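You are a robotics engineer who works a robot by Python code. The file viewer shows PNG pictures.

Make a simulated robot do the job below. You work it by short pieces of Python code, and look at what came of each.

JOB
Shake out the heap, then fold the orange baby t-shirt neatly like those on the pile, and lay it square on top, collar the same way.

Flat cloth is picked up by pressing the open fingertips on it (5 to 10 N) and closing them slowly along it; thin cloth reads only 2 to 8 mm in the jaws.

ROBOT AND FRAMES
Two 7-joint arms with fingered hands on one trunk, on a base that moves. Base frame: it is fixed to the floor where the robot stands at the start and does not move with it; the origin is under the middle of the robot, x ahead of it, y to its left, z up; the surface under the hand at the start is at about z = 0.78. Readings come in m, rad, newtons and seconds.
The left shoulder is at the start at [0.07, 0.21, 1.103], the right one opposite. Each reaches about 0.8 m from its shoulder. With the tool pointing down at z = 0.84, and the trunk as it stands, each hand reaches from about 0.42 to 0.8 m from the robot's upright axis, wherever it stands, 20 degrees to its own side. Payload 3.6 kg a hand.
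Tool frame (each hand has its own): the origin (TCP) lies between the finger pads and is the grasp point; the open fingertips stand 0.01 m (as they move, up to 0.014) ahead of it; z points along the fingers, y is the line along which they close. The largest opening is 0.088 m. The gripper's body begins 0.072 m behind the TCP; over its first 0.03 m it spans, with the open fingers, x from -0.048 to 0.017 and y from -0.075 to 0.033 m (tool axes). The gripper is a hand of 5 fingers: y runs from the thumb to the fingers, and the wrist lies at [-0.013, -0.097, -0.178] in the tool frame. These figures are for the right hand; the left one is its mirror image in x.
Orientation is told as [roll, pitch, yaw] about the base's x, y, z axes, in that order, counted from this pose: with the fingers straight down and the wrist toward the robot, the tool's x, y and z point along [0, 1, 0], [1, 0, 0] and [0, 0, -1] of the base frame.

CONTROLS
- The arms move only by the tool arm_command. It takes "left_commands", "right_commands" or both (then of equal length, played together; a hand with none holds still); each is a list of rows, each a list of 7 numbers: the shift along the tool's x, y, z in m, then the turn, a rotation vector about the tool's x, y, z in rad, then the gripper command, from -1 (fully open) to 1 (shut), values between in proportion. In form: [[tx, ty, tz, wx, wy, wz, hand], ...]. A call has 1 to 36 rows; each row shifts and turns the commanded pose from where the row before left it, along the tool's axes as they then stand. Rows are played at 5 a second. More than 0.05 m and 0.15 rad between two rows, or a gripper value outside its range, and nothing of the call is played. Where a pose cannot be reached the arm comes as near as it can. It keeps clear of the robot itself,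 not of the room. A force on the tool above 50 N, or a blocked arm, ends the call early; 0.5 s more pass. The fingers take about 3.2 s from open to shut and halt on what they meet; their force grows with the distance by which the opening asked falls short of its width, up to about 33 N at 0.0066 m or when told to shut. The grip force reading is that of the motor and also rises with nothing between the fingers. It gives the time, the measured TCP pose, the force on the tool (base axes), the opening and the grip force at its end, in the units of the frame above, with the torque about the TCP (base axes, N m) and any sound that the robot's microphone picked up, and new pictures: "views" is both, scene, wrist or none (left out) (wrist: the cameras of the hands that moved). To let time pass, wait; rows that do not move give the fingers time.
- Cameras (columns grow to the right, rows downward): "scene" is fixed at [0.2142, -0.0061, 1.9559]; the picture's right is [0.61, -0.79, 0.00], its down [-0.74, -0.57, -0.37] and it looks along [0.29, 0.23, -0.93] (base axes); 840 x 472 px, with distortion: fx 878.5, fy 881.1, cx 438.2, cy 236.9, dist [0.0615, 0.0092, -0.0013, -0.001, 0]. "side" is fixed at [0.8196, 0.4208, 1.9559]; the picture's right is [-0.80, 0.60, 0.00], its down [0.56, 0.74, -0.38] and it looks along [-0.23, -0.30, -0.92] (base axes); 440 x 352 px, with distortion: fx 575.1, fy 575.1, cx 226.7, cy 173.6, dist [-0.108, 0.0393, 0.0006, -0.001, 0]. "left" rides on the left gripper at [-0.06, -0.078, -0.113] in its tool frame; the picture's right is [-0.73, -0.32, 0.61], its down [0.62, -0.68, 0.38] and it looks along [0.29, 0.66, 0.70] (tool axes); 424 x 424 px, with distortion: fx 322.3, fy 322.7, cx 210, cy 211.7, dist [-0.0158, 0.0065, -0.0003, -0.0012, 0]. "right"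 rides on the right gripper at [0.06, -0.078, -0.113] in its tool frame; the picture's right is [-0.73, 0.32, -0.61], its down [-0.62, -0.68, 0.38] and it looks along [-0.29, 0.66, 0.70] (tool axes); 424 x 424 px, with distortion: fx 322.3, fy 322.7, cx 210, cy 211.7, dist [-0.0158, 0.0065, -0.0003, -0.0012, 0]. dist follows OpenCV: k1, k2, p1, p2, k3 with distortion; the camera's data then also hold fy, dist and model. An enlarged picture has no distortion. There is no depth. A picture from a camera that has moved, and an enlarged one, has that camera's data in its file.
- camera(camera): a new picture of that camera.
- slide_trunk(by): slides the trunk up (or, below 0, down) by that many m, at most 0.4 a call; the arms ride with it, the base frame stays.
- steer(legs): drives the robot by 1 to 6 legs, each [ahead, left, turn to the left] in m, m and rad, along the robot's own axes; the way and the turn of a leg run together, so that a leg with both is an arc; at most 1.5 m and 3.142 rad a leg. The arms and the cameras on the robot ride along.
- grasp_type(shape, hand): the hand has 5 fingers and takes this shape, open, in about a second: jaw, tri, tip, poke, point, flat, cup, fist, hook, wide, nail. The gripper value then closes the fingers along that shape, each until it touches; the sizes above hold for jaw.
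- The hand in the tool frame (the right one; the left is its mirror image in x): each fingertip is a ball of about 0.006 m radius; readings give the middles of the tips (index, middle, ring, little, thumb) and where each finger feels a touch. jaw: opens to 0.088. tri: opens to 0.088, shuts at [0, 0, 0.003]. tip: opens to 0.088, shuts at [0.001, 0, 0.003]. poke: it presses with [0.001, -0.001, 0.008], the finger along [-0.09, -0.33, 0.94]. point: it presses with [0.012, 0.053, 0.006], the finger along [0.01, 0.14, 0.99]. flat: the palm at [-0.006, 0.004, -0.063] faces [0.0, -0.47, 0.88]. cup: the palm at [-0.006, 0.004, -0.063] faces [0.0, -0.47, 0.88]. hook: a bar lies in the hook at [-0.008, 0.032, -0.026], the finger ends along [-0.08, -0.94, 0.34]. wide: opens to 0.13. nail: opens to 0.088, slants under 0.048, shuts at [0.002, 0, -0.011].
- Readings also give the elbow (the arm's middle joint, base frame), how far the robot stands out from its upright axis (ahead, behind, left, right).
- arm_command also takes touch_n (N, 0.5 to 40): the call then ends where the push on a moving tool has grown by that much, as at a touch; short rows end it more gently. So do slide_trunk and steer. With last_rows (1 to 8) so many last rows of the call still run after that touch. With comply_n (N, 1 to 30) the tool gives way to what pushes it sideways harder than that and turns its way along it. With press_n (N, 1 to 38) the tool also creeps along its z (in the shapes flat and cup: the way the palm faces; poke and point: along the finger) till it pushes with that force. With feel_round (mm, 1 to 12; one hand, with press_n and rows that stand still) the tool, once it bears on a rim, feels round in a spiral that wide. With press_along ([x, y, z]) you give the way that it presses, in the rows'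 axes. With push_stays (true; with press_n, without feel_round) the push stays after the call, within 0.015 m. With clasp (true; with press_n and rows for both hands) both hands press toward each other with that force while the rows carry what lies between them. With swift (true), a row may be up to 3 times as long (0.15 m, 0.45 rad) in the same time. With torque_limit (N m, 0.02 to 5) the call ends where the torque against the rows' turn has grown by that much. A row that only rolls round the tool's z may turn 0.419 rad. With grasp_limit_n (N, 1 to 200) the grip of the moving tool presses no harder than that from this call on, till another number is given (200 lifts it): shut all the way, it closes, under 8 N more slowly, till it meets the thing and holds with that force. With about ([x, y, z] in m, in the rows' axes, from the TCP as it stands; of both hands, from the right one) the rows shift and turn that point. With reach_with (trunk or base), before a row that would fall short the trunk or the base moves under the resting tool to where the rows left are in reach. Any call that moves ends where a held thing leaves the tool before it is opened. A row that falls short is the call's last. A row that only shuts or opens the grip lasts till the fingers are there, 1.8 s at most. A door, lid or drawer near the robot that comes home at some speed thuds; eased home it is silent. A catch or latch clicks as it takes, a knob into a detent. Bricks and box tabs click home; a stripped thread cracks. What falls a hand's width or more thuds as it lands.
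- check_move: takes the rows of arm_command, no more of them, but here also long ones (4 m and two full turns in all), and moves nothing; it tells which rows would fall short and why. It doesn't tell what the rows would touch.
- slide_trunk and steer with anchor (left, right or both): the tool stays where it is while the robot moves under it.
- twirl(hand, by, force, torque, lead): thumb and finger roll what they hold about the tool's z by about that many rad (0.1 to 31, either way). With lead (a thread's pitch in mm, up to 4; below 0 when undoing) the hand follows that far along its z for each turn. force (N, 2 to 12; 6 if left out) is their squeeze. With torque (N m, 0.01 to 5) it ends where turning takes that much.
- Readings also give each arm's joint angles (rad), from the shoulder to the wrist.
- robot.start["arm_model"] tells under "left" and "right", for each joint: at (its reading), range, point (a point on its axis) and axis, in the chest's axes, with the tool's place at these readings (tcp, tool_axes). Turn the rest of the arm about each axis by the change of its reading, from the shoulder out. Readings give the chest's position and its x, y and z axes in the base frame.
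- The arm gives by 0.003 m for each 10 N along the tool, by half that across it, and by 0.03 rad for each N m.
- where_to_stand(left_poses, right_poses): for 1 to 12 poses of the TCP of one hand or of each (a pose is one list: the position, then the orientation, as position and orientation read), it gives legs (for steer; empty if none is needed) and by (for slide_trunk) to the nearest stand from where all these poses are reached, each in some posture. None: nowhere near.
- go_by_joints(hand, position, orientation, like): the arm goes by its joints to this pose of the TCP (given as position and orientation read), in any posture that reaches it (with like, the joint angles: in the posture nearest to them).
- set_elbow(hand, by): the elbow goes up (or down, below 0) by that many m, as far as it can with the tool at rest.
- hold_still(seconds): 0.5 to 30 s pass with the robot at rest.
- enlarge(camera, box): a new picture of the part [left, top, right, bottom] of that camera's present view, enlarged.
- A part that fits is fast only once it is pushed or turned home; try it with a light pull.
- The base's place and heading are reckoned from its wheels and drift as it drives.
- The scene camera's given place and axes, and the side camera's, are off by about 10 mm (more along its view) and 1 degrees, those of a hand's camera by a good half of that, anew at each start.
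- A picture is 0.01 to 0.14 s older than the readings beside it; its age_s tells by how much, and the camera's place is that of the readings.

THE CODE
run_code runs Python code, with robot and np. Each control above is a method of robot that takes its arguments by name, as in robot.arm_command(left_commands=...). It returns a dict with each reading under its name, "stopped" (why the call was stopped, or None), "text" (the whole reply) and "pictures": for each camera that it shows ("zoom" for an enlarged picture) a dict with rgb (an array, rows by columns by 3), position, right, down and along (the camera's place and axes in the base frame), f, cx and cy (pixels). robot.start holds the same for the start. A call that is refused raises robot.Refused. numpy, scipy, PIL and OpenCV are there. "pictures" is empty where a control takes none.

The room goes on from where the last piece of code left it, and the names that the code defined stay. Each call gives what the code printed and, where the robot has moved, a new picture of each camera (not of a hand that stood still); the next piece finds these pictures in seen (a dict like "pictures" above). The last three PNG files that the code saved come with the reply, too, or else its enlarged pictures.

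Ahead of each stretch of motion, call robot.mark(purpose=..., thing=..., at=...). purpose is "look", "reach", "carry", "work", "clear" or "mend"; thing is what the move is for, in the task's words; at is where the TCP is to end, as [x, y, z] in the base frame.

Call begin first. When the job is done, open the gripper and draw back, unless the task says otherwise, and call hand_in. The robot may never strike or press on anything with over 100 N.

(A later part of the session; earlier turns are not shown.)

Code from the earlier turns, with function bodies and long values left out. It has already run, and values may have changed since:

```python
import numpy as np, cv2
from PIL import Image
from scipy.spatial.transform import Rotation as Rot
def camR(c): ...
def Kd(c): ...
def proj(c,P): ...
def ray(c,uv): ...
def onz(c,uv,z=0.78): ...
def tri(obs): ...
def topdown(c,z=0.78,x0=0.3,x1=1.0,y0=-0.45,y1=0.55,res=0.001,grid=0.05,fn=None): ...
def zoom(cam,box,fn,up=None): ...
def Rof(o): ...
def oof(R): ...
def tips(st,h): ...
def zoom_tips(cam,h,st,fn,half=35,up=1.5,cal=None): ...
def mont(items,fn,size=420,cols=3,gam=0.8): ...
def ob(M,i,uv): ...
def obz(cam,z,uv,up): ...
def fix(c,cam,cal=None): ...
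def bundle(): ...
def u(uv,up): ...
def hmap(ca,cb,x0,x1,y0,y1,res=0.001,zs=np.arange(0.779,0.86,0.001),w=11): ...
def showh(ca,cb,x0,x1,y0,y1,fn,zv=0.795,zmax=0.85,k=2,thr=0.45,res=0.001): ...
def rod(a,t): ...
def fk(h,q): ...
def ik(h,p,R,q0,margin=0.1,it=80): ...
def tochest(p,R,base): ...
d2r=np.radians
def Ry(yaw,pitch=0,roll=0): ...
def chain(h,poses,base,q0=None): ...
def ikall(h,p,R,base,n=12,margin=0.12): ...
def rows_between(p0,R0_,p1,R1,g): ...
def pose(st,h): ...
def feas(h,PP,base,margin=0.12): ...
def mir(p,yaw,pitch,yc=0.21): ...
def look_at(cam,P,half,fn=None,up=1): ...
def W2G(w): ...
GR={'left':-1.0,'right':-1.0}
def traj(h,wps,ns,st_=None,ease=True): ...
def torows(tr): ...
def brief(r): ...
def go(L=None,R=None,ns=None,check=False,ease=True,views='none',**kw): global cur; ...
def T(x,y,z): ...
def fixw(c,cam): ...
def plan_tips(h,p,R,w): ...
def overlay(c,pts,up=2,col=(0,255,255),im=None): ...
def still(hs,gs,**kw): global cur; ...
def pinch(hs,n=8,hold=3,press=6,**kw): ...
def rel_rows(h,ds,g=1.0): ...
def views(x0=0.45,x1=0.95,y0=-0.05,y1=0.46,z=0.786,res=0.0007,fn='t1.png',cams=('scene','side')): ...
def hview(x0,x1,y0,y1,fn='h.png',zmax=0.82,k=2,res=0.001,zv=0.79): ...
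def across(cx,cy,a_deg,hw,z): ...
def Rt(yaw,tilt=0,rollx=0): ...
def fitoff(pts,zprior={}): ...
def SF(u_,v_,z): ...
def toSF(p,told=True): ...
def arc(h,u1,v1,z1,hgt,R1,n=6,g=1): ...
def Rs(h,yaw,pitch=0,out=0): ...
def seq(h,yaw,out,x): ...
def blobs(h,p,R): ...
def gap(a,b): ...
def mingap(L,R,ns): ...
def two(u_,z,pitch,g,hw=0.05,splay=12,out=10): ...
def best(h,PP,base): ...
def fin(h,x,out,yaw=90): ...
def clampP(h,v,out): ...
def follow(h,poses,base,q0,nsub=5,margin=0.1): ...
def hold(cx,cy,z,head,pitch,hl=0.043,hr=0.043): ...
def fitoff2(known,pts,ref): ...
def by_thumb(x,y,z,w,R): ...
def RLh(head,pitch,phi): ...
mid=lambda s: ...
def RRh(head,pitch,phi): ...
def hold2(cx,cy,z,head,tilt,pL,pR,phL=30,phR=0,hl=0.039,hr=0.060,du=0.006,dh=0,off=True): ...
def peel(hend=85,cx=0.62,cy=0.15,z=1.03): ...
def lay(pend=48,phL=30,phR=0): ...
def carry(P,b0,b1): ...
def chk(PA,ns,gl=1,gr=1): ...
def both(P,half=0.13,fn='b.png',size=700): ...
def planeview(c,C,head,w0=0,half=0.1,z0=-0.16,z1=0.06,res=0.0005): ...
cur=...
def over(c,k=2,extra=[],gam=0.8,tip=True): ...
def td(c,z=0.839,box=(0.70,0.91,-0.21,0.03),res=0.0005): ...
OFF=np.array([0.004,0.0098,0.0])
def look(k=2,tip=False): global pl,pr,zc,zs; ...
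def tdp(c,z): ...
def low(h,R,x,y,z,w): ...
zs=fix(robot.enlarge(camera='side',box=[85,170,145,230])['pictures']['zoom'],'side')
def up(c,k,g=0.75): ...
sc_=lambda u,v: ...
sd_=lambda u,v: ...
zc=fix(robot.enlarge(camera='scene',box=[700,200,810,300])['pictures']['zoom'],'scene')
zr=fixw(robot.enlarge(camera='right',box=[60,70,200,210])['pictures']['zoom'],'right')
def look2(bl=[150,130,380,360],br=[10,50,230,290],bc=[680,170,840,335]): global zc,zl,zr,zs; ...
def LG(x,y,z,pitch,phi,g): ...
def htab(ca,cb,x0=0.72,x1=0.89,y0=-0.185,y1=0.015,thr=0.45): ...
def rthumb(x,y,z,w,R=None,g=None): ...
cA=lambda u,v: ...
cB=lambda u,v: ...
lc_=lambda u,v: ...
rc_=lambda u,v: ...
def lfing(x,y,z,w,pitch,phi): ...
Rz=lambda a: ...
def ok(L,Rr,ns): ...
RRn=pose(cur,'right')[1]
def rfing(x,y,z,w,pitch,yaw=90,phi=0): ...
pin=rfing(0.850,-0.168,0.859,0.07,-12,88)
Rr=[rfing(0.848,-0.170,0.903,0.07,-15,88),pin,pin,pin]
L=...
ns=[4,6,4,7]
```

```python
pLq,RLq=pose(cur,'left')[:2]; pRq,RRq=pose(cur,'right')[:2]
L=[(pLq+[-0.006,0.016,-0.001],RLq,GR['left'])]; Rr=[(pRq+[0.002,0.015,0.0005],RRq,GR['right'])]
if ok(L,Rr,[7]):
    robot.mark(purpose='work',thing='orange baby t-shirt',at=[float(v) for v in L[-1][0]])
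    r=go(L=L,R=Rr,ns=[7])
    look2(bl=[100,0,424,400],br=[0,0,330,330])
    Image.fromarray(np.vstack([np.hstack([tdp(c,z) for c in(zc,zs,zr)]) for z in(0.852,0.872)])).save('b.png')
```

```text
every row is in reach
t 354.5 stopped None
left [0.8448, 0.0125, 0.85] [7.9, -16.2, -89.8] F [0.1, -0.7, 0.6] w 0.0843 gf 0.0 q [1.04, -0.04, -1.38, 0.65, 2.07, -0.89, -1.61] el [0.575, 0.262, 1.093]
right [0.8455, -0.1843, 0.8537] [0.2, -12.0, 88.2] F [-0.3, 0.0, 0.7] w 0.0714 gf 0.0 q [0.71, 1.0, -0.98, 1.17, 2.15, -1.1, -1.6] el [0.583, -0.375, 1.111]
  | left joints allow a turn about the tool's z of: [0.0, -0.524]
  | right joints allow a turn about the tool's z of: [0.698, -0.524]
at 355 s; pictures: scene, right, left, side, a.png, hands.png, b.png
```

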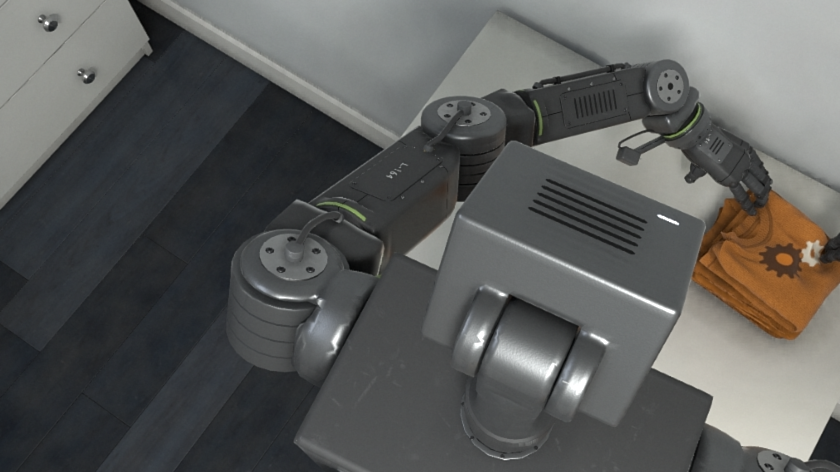

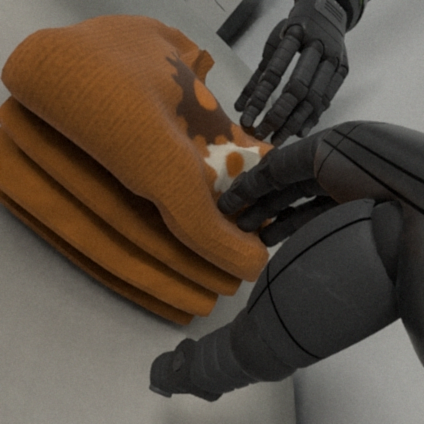

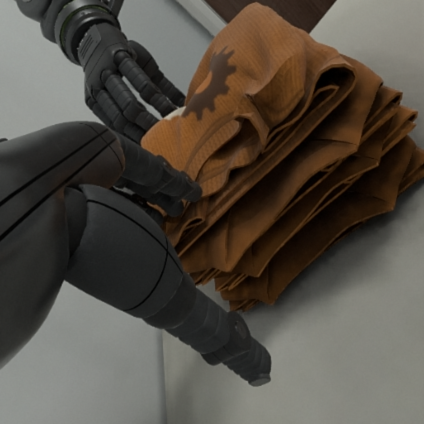

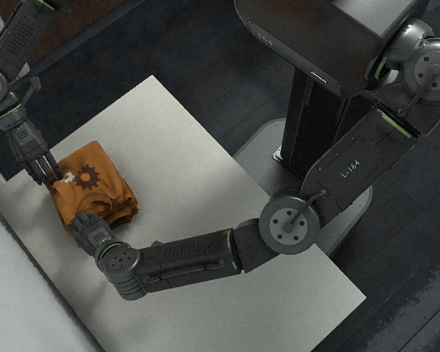

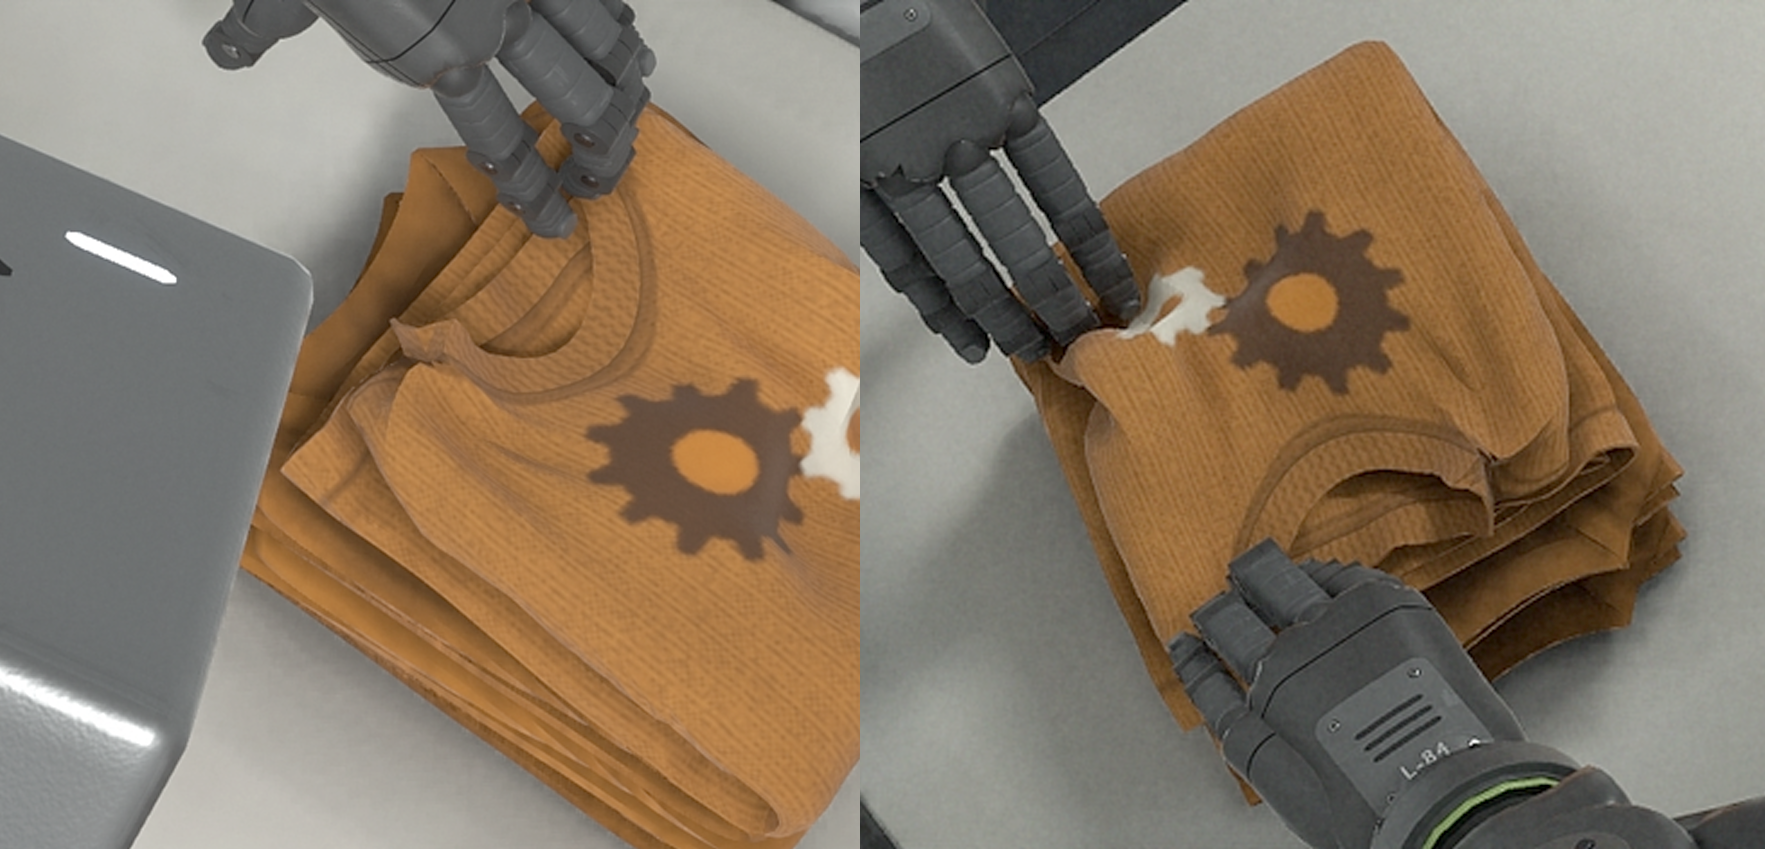

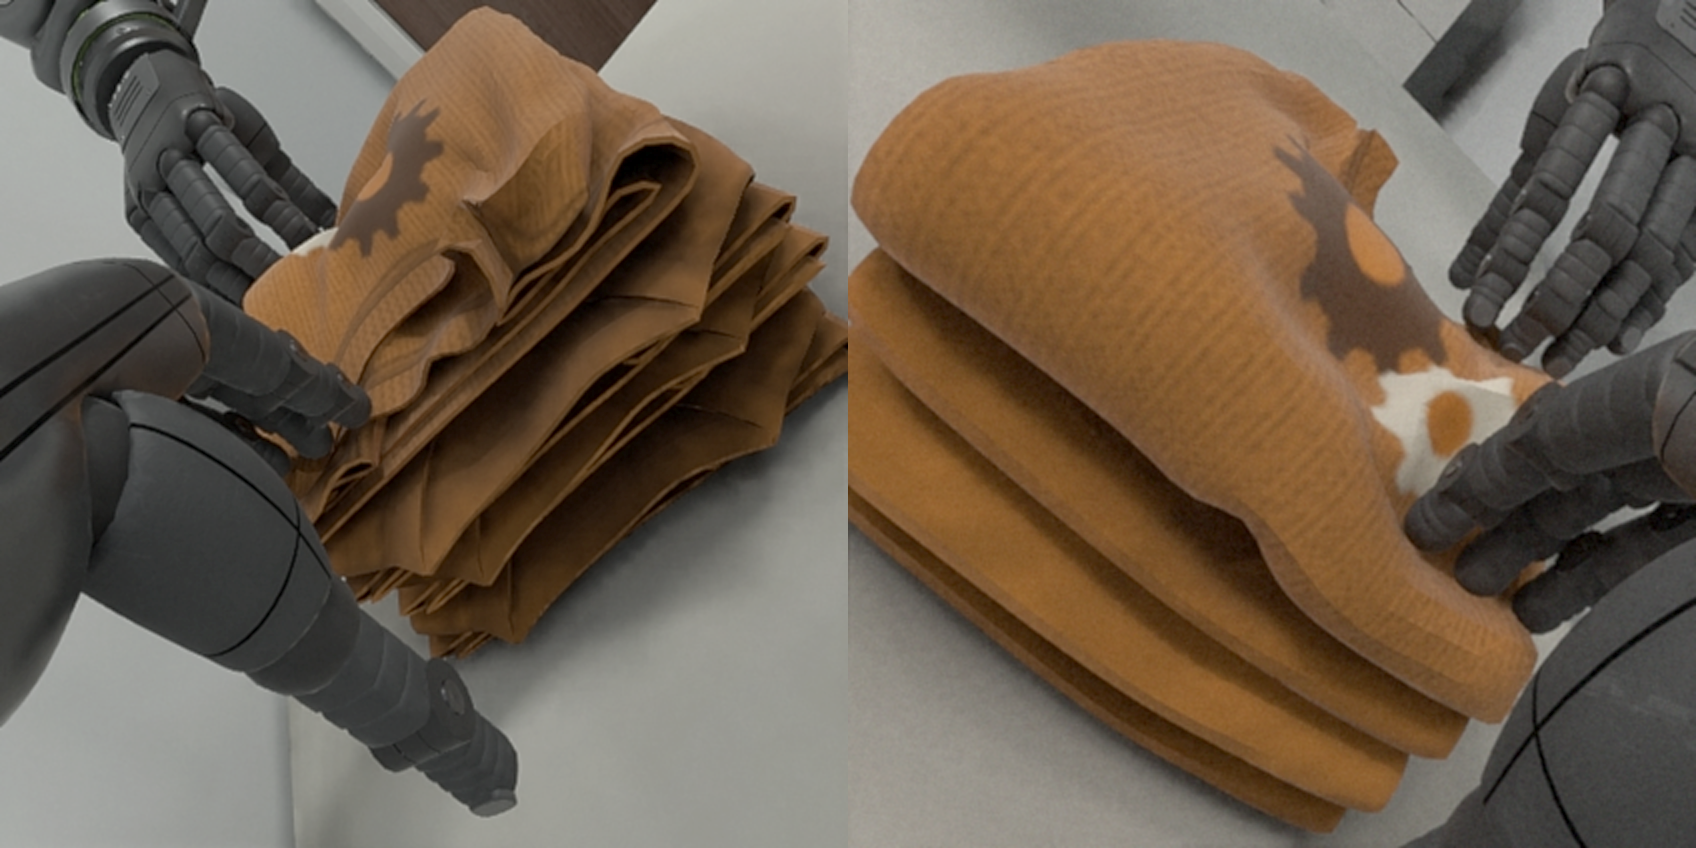

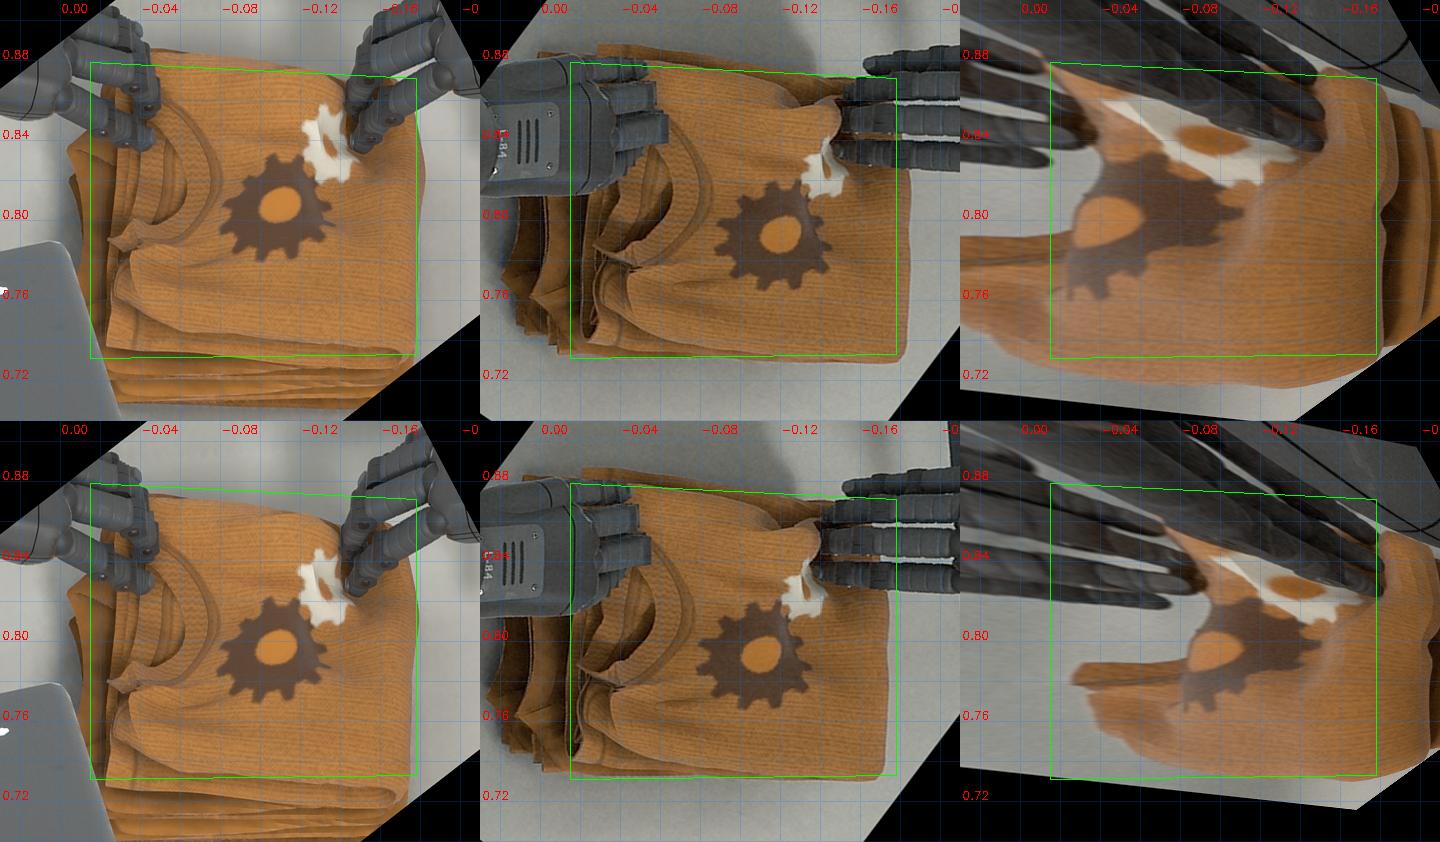

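```python
pLq,RLq=pose(cur,'left')[:2]; pRq,RRq=pose(cur,'right')[:2]
gl,gr=GR['left'],GR['right']
L=[(pLq+[-0.003,0.018,0.0],RLq,gl),(pLq+[-0.008,0.036,0.02],RLq,gl),(T(0.79,0.085,0.92),RLh(88,-12,10),gl),(T(0.70,0.11,0.96),RLh(80,-8,10),gl)]
Rr=[(pRq,RRq,gr),(pRq+[0,0,0.004],RRq,gr),(pRq+[-0.003,-0.01,0.06],RRq,gr),(T(0.80,-0.27,0.98),Ry(75,-5),gr)]
ns=[4,3,5,7]
if ok(L,Rr,ns):
    robot.mark(purpose='clear',thing='orange baby t-shirt',at=[float(v) for v in L[-1][0]])
    r=go(L=L,R=Rr,ns=ns)
    look2(bl=[100,0,424,400],br=[0,30,260,290])
    Image.fromarray(np.vstack([np.hstack([tdp(c,z) for c in(zc,zs,zr)]) for z in(0.852,0.872)])).save('b.png')
    H,Q=htab(zc,zs,y0=-0.195,y1=0.005,thr=0.5)
```

```text
every row is in reach
t 362.6 stopped None
left [0.7046, 0.1203, 0.9591] [10.1, -8.2, -100.0] F [0.3, -0.2, 0.5] w 0.0843 gf 0.0 q [1.24, 0.66, -1.53, 1.8, 1.86, -0.86, -1.11] el [0.51, 0.459, 1.159]
right [0.8037, -0.2595, 0.9796] [-0.3, -5.0, 74.8] F [0.1, 0.2, -0.2] w 0.0717 gf 0.0 q [0.72, 1.49, -0.96, 1.67, 2.18, -0.97, -1.21] el [0.51, -0.452, 1.217]
  | left joints allow a turn about the tool's z of: [2.618, -1.745]
  | right joints allow a turn about the tool's z of: [0.698, -0.524]
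   y     0  -10  -20  -30  -40  -50  -60  -70  -80  -90 -100 -110 -120 -130 -140 -150 -160 -170 -180 -190
0.885   -4    -    -    -   20   15   13   16   41   19   19   22   15    7   40   12   14    -    -    -
0.875   -4    -    -   66   19   17    -    -    -    -   57   46   27   52   29   15   16   24   22    -
0.865   51    -    -   15   20   26   23    -    -    -    -    -    -   31   25   17   16   24   24   66
0.855   50    -   14   19   19   23   23   19   -4    -    -    -    -   19   16    -    -   26   23   21
0.845   52   26   16   18   19   21   22   24    6    -    -    -   46   46   39   26   26   24   22   21
0.835   53   29    0    6   16   18   22   30   23   31   36   44   45   43   40   28   27   24   21   21
0.825   36   30    5    6   13   15   16   28   26   31   37   37   36   38   34   31   30   26   21   21
0.815   37    -    5    6   14   13   17   20   26   31   36   37   35   30   30   30   30   27   23   23
0.805   38    -    5   36   15   20   19   -1   30   32   37   37   35   29   28   30   35   27   25   24
0.795   42   38    5    -    -   22   21   24   31   33   38   37   36   32   30   32   56   28   27   25
0.785   43   34    5    -    -   45   25   25   32   34   38   37   37   36   34   37   62   29   28   18
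0.775   42   24    1   51   33   32   29   30   34   36   39   39   39   39   39   39   62   29   28   18
0.765    -   16    1   20   34   32   30   31   34   37   39   40   40   39   39   40   57   28   27   13
0.755    -   18    3   21   23   34   34   35   36   38   38   39   39   39   39   39    -   27   26   16
0.745    -    -   20   20   19   23   23   24    -    -   39   39   39   39   39   38    -   26   25   26
0.735    -    -    -    -    8    -    -   66   66   66   66   58   54   66   63    -    -    -   29   27
0.725    -    -    -    -   13   12   12   10    -    -    -    -    -    -    -    -    -    -   31   29
at 363 s; pictures: scene, right, left, side, a.png, hands.png, b.png
```

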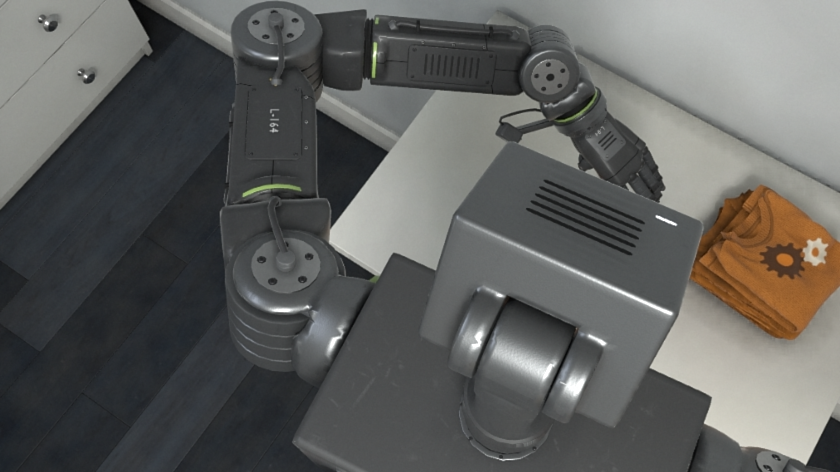

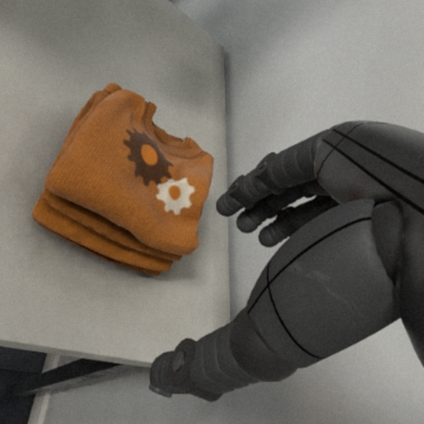

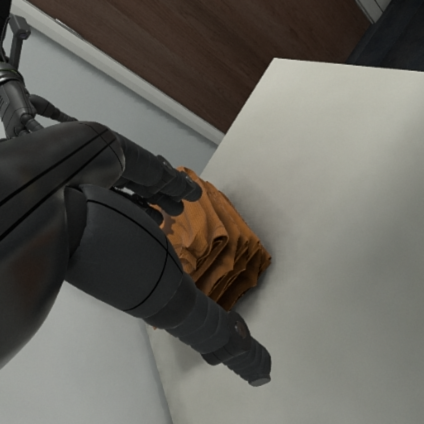

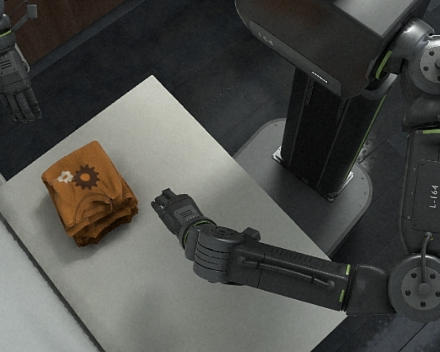

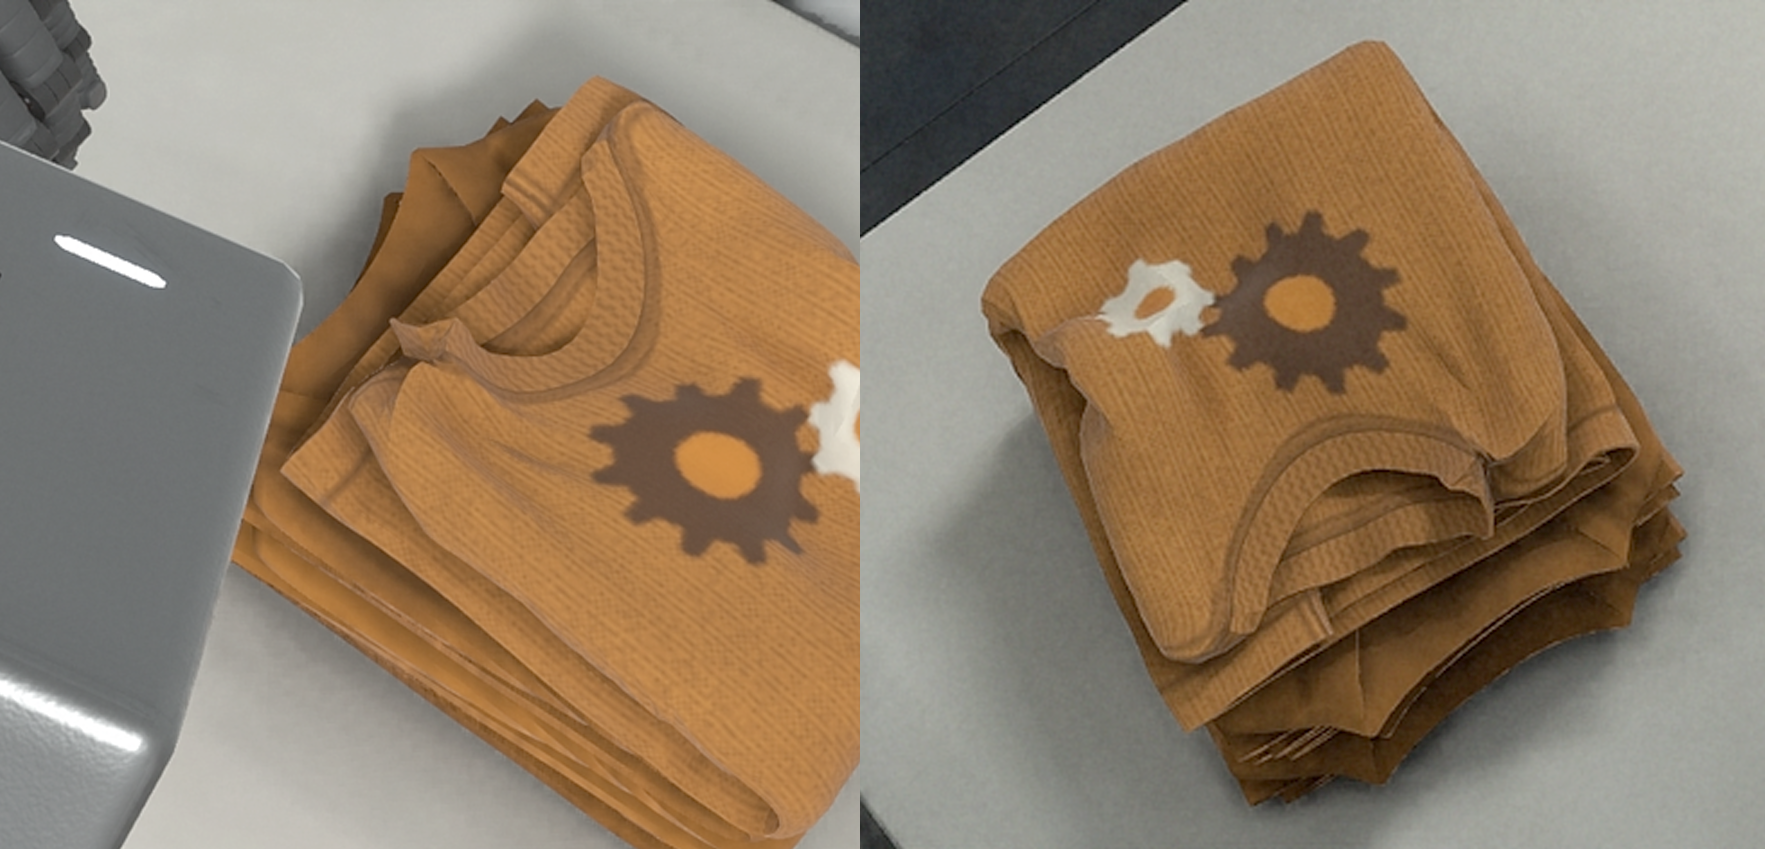

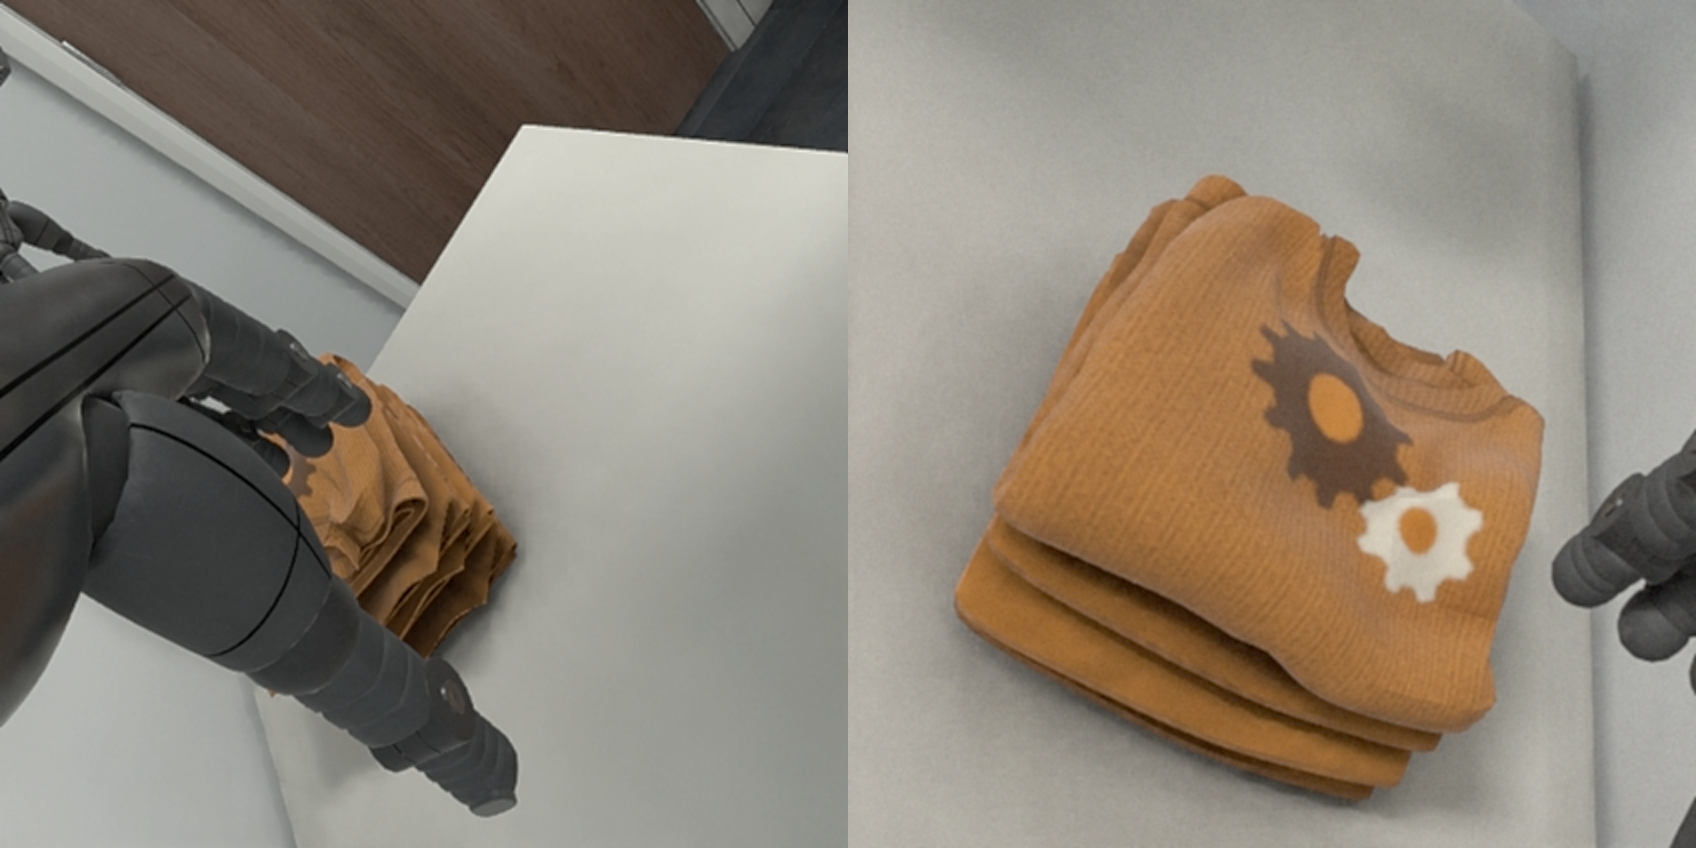

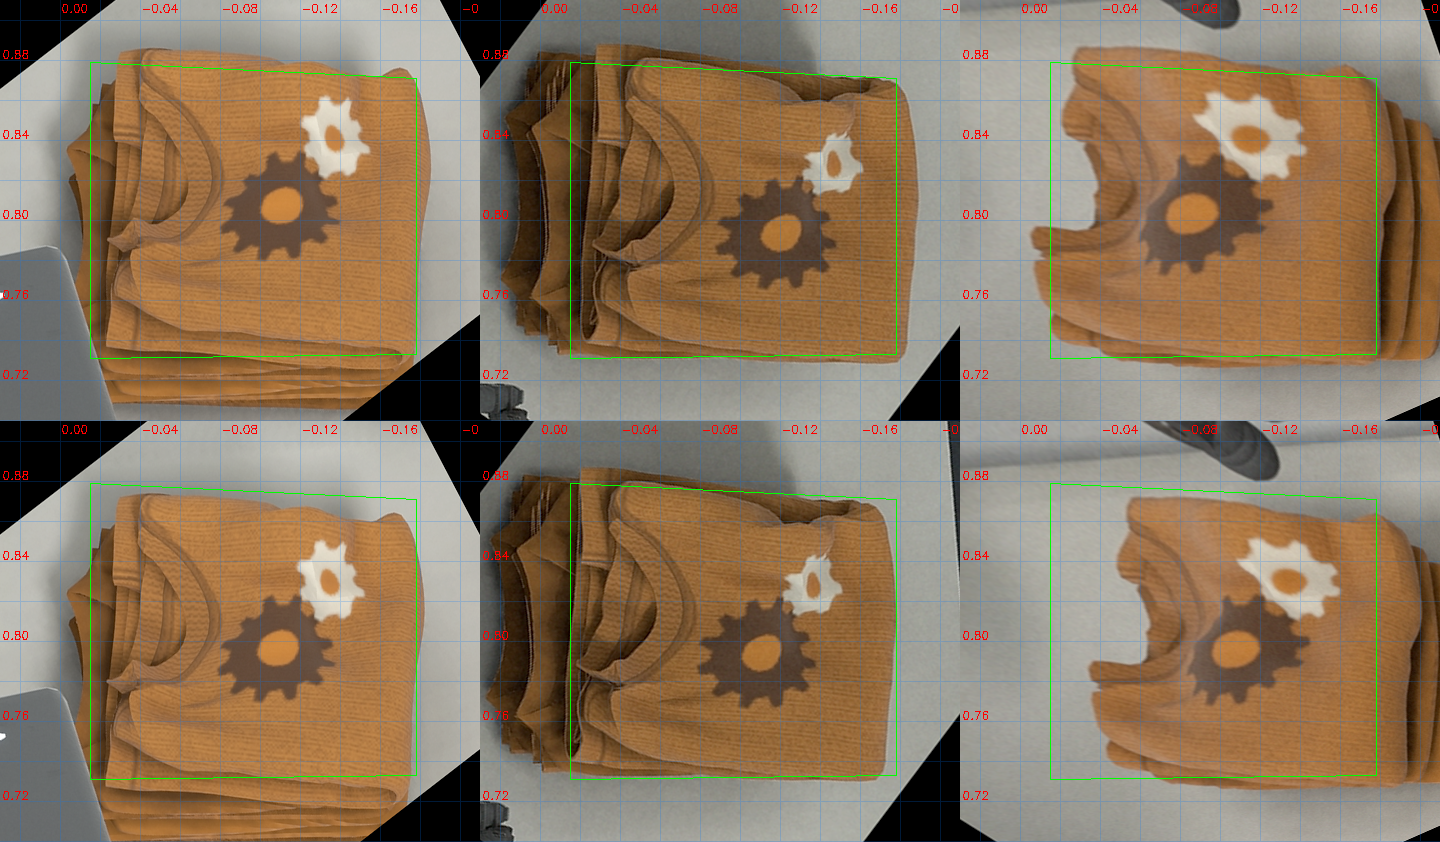

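```python
robot.mark(purpose='reach',thing='orange baby t-shirt',at=[0.80,-0.15,0.86])
r=robot.grasp_type(shape='flat',hand='right'); cur={**cur,**r}; GR['right']=-1; brief(r)
ft=np.array(cur['right_fingertips']); print(ft)
palm=np.array([-0.006,0.004,-0.063]); nrm=np.array([0,-0.47,0.88]); nrm/=np.linalg.norm(nrm); alo=np.array([0,nrm[2],-nrm[1]])
print(np.round(np.c_[(ft-palm)[:,0],(ft-palm)@alo,(ft-palm)@nrm],4))
print(r['text'])
```

```text
t 363.5 stopped None
left [0.7046, 0.1197, 0.9594] [10.1, -8.2, -100.0] F [-0.1, -0.3, 0.3] w 0.0843 gf 0.0 q [1.24, 0.65, -1.53, 1.8, 1.86, -0.86, -1.1] el [0.51, 0.459, 1.159]
right [0.8038, -0.2594, 0.9796] [-0.3, -5.0, 74.8] F [0.3, 0.3, 0.2] w 0.0807 gf 0.1 q [0.72, 1.49, -0.96, 1.67, 2.18, -0.97, -1.21] el [0.51, -0.452, 1.217]
[[ 0.0095  0.0792 -0.0177]
 [-0.009   0.0851 -0.0121]
 [-0.0264  0.0782 -0.0155]
 [-0.0447  0.0589 -0.0251]
 [ 0.0401  0.0443 -0.0371]]
[[ 0.0155  0.0877  0.0045]
 [-0.003   0.0955  0.0067]
 [-0.0204  0.0878  0.0069]
 [-0.0387  0.0663  0.0076]
 [ 0.0461  0.0477  0.0039]]
time: 363.5
left_position: [0.7046, 0.1197, 0.9594]
left_orientation: [0.176, -0.143, -1.745]
left_ft_force: [-0.1, -0.3, 0.3]
left_wrist_torque: [0.08, -0.02, 0.01]
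left_width: 0.0843
left_gripper_force: 0.0
left_shape: jaw
left_fingertips: [[-0.0055, 0.0466, 0.0035], [0.0102, 0.0483, 0.0033], [0.0232, 0.0488, -0.0005], [0.0364, 0.0471, -0.0145], [-0.0001, -0.0489, 0.0019]]
left_joint angles: [1.241, 0.654, -1.532, 1.805, 1.859, -0.855, -1.105]
left_elbow: [0.51, 0.459, 1.159]
right_position: [0.8038, -0.2594, 0.9796]
right_orientation: [-0.005, -0.087, 1.306]
right_ft_force: [0.3, 0.3, 0.2]
right_wrist_torque: [-0.03, 0.04, 0.04]
right_width: 0.0807
right_gripper_force: 0.1
right_shape: flat
right_fingertips: [[0.0095, 0.0792, -0.0177], [-0.009, 0.0851, -0.0121], [-0.0264, 0.0782, -0.0155], [-0.0447, 0.0589, -0.0251], [0.0401, 0.0443, -0.0371]]
right_joint angles: [0.724, 1.489, -0.956, 1.669, 2.178, -0.967, -1.208]
right_elbow: [0.51, -0.452, 1.217]
trunk travel left (down, up): [-0.778, 0.162]
robot x, y, heading: [0.2832, 0.0256, 0.219]
stands out: [0.52, 0.27, 0.44, 0.58]
chest position: [0.287, 0.0233, 1.2421]
chest axes: [[0.9751, 0.2216, -0.0024], [-0.2216, 0.9751, 0.0011], [0.0026, -0.0005, 1.0]]
at 363 s; pictures: scene, right, side
```

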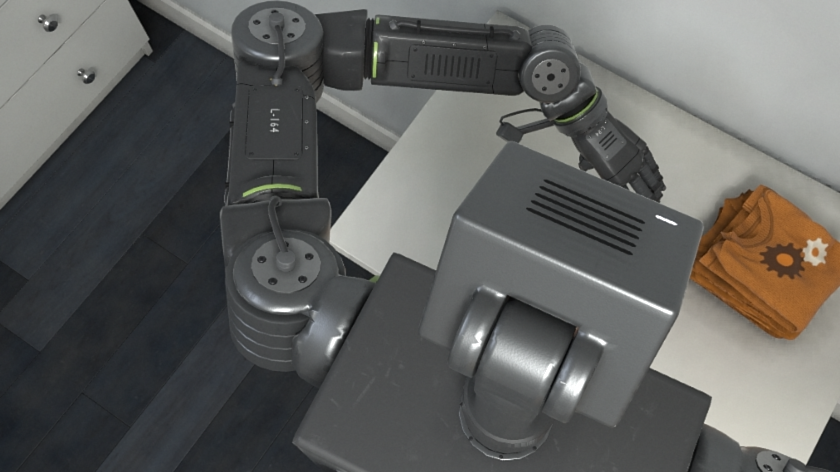

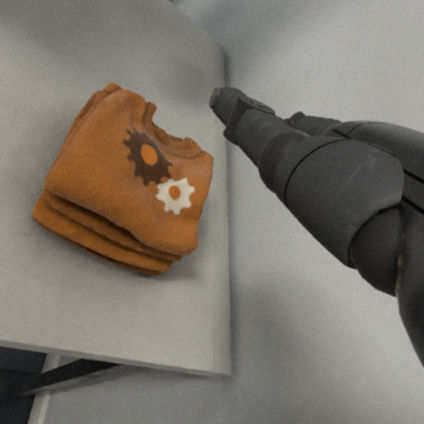

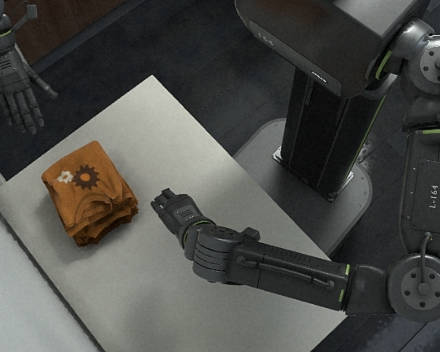

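```python
def flatp(x,y,z,yaw=5,pitch=-31):
    R=Ry(yaw,pitch); return (T(x,y,z)-R@palm,R,-1)
Rr=[flatp(0.775,-0.20,0.99,40,-20),flatp(0.774,-0.142,0.915,5,-31)]
L=[(T(0.65,0.18,0.99),RLh(75,-5,10),GR['left']),(T(0.62,0.23,1.0),RLh(70,-5,10),GR['left'])]
ns=[7,9]
print(ok(L+[L[-1]]*4,Rr+[flatp(0.774,-0.138,0.862),flatp(0.775,-0.11,0.91),flatp(0.778,-0.075,0.90),flatp(0.778,-0.07,0.86)],ns+[4,4,4,4]),mingap(L,Rr,ns))
for w in Rr+[flatp(0.774,-0.138,0.862)]:
    print(np.round(w[0]-OFF+ft@w[1].T,3).tolist()); B,rb=blobs('right',w[0]-OFF,w[1]); print('  cam',np.round(B[0],3),'wrist',np.round(B[7],3))
```

```text
every row is in reach
True 0.269
[[0.831, -0.133, 0.973], [0.849, -0.142, 0.97], [0.854, -0.16, 0.971], [0.849, -0.188, 0.973], [0.781, -0.135, 0.979]]
  cam [ 0.65  -0.214  1.014] wrist [ 0.677 -0.292  1.064]
[[0.86, -0.119, 0.915], [0.87, -0.137, 0.913], [0.864, -0.155, 0.913], [0.844, -0.175, 0.911], [0.818, -0.092, 0.914]]
  cam [ 0.661 -0.082  0.918] wrist [ 0.629 -0.162  0.962]
[[0.86, -0.115, 0.862], [0.87, -0.133, 0.86], [0.864, -0.151, 0.86], [0.844, -0.171, 0.858], [0.818, -0.088, 0.861]]
  cam [ 0.661 -0.078  0.865] wrist [ 0.629 -0.158  0.909]
at 363 s; pictures: scene, side
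```

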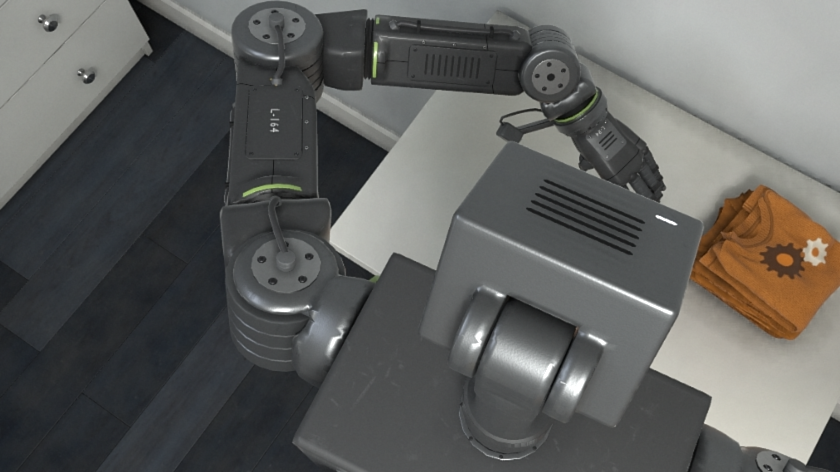

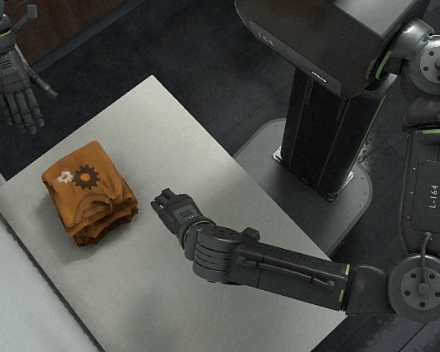

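```python
Rr[-1]=flatp(0.776,-0.142,0.915,5,-31)
robot.mark(purpose='reach',thing='orange baby t-shirt',at=[float(v) for v in Rr[-1][0]])
r=go(L=L,R=Rr,ns=ns)
look2(bl=[100,100,424,424],br=[0,0,424,424])
```

```text
t 368.4 stopped None
left [0.6241, 0.2399, 1.0003] [9.9, -5.1, -109.8] F [-0.2, -0.3, -0.1] w 0.0843 gf 0.1 q [1.27, 1.06, -1.46, 2.05, 2.05, -1.11, -1.4] el [0.412, 0.53, 1.195]
right [0.8073, -0.1237, 0.8587] [0.0, -30.7, 5.1] F [-1.5, 0.6, 1.5] w 0.0 gf 0.1 q [0.06, 0.94, -0.78, 2.03, -0.56, -0.95, 1.56] el [0.482, -0.388, 1.046]
  | left joints allow a turn about the tool's z of: [2.443, -1.396]
  | right joints allow a turn about the tool's z of: [1.396, -1.222]
at 368 s; pictures: scene, right, left, side, a.png, hands.png
```

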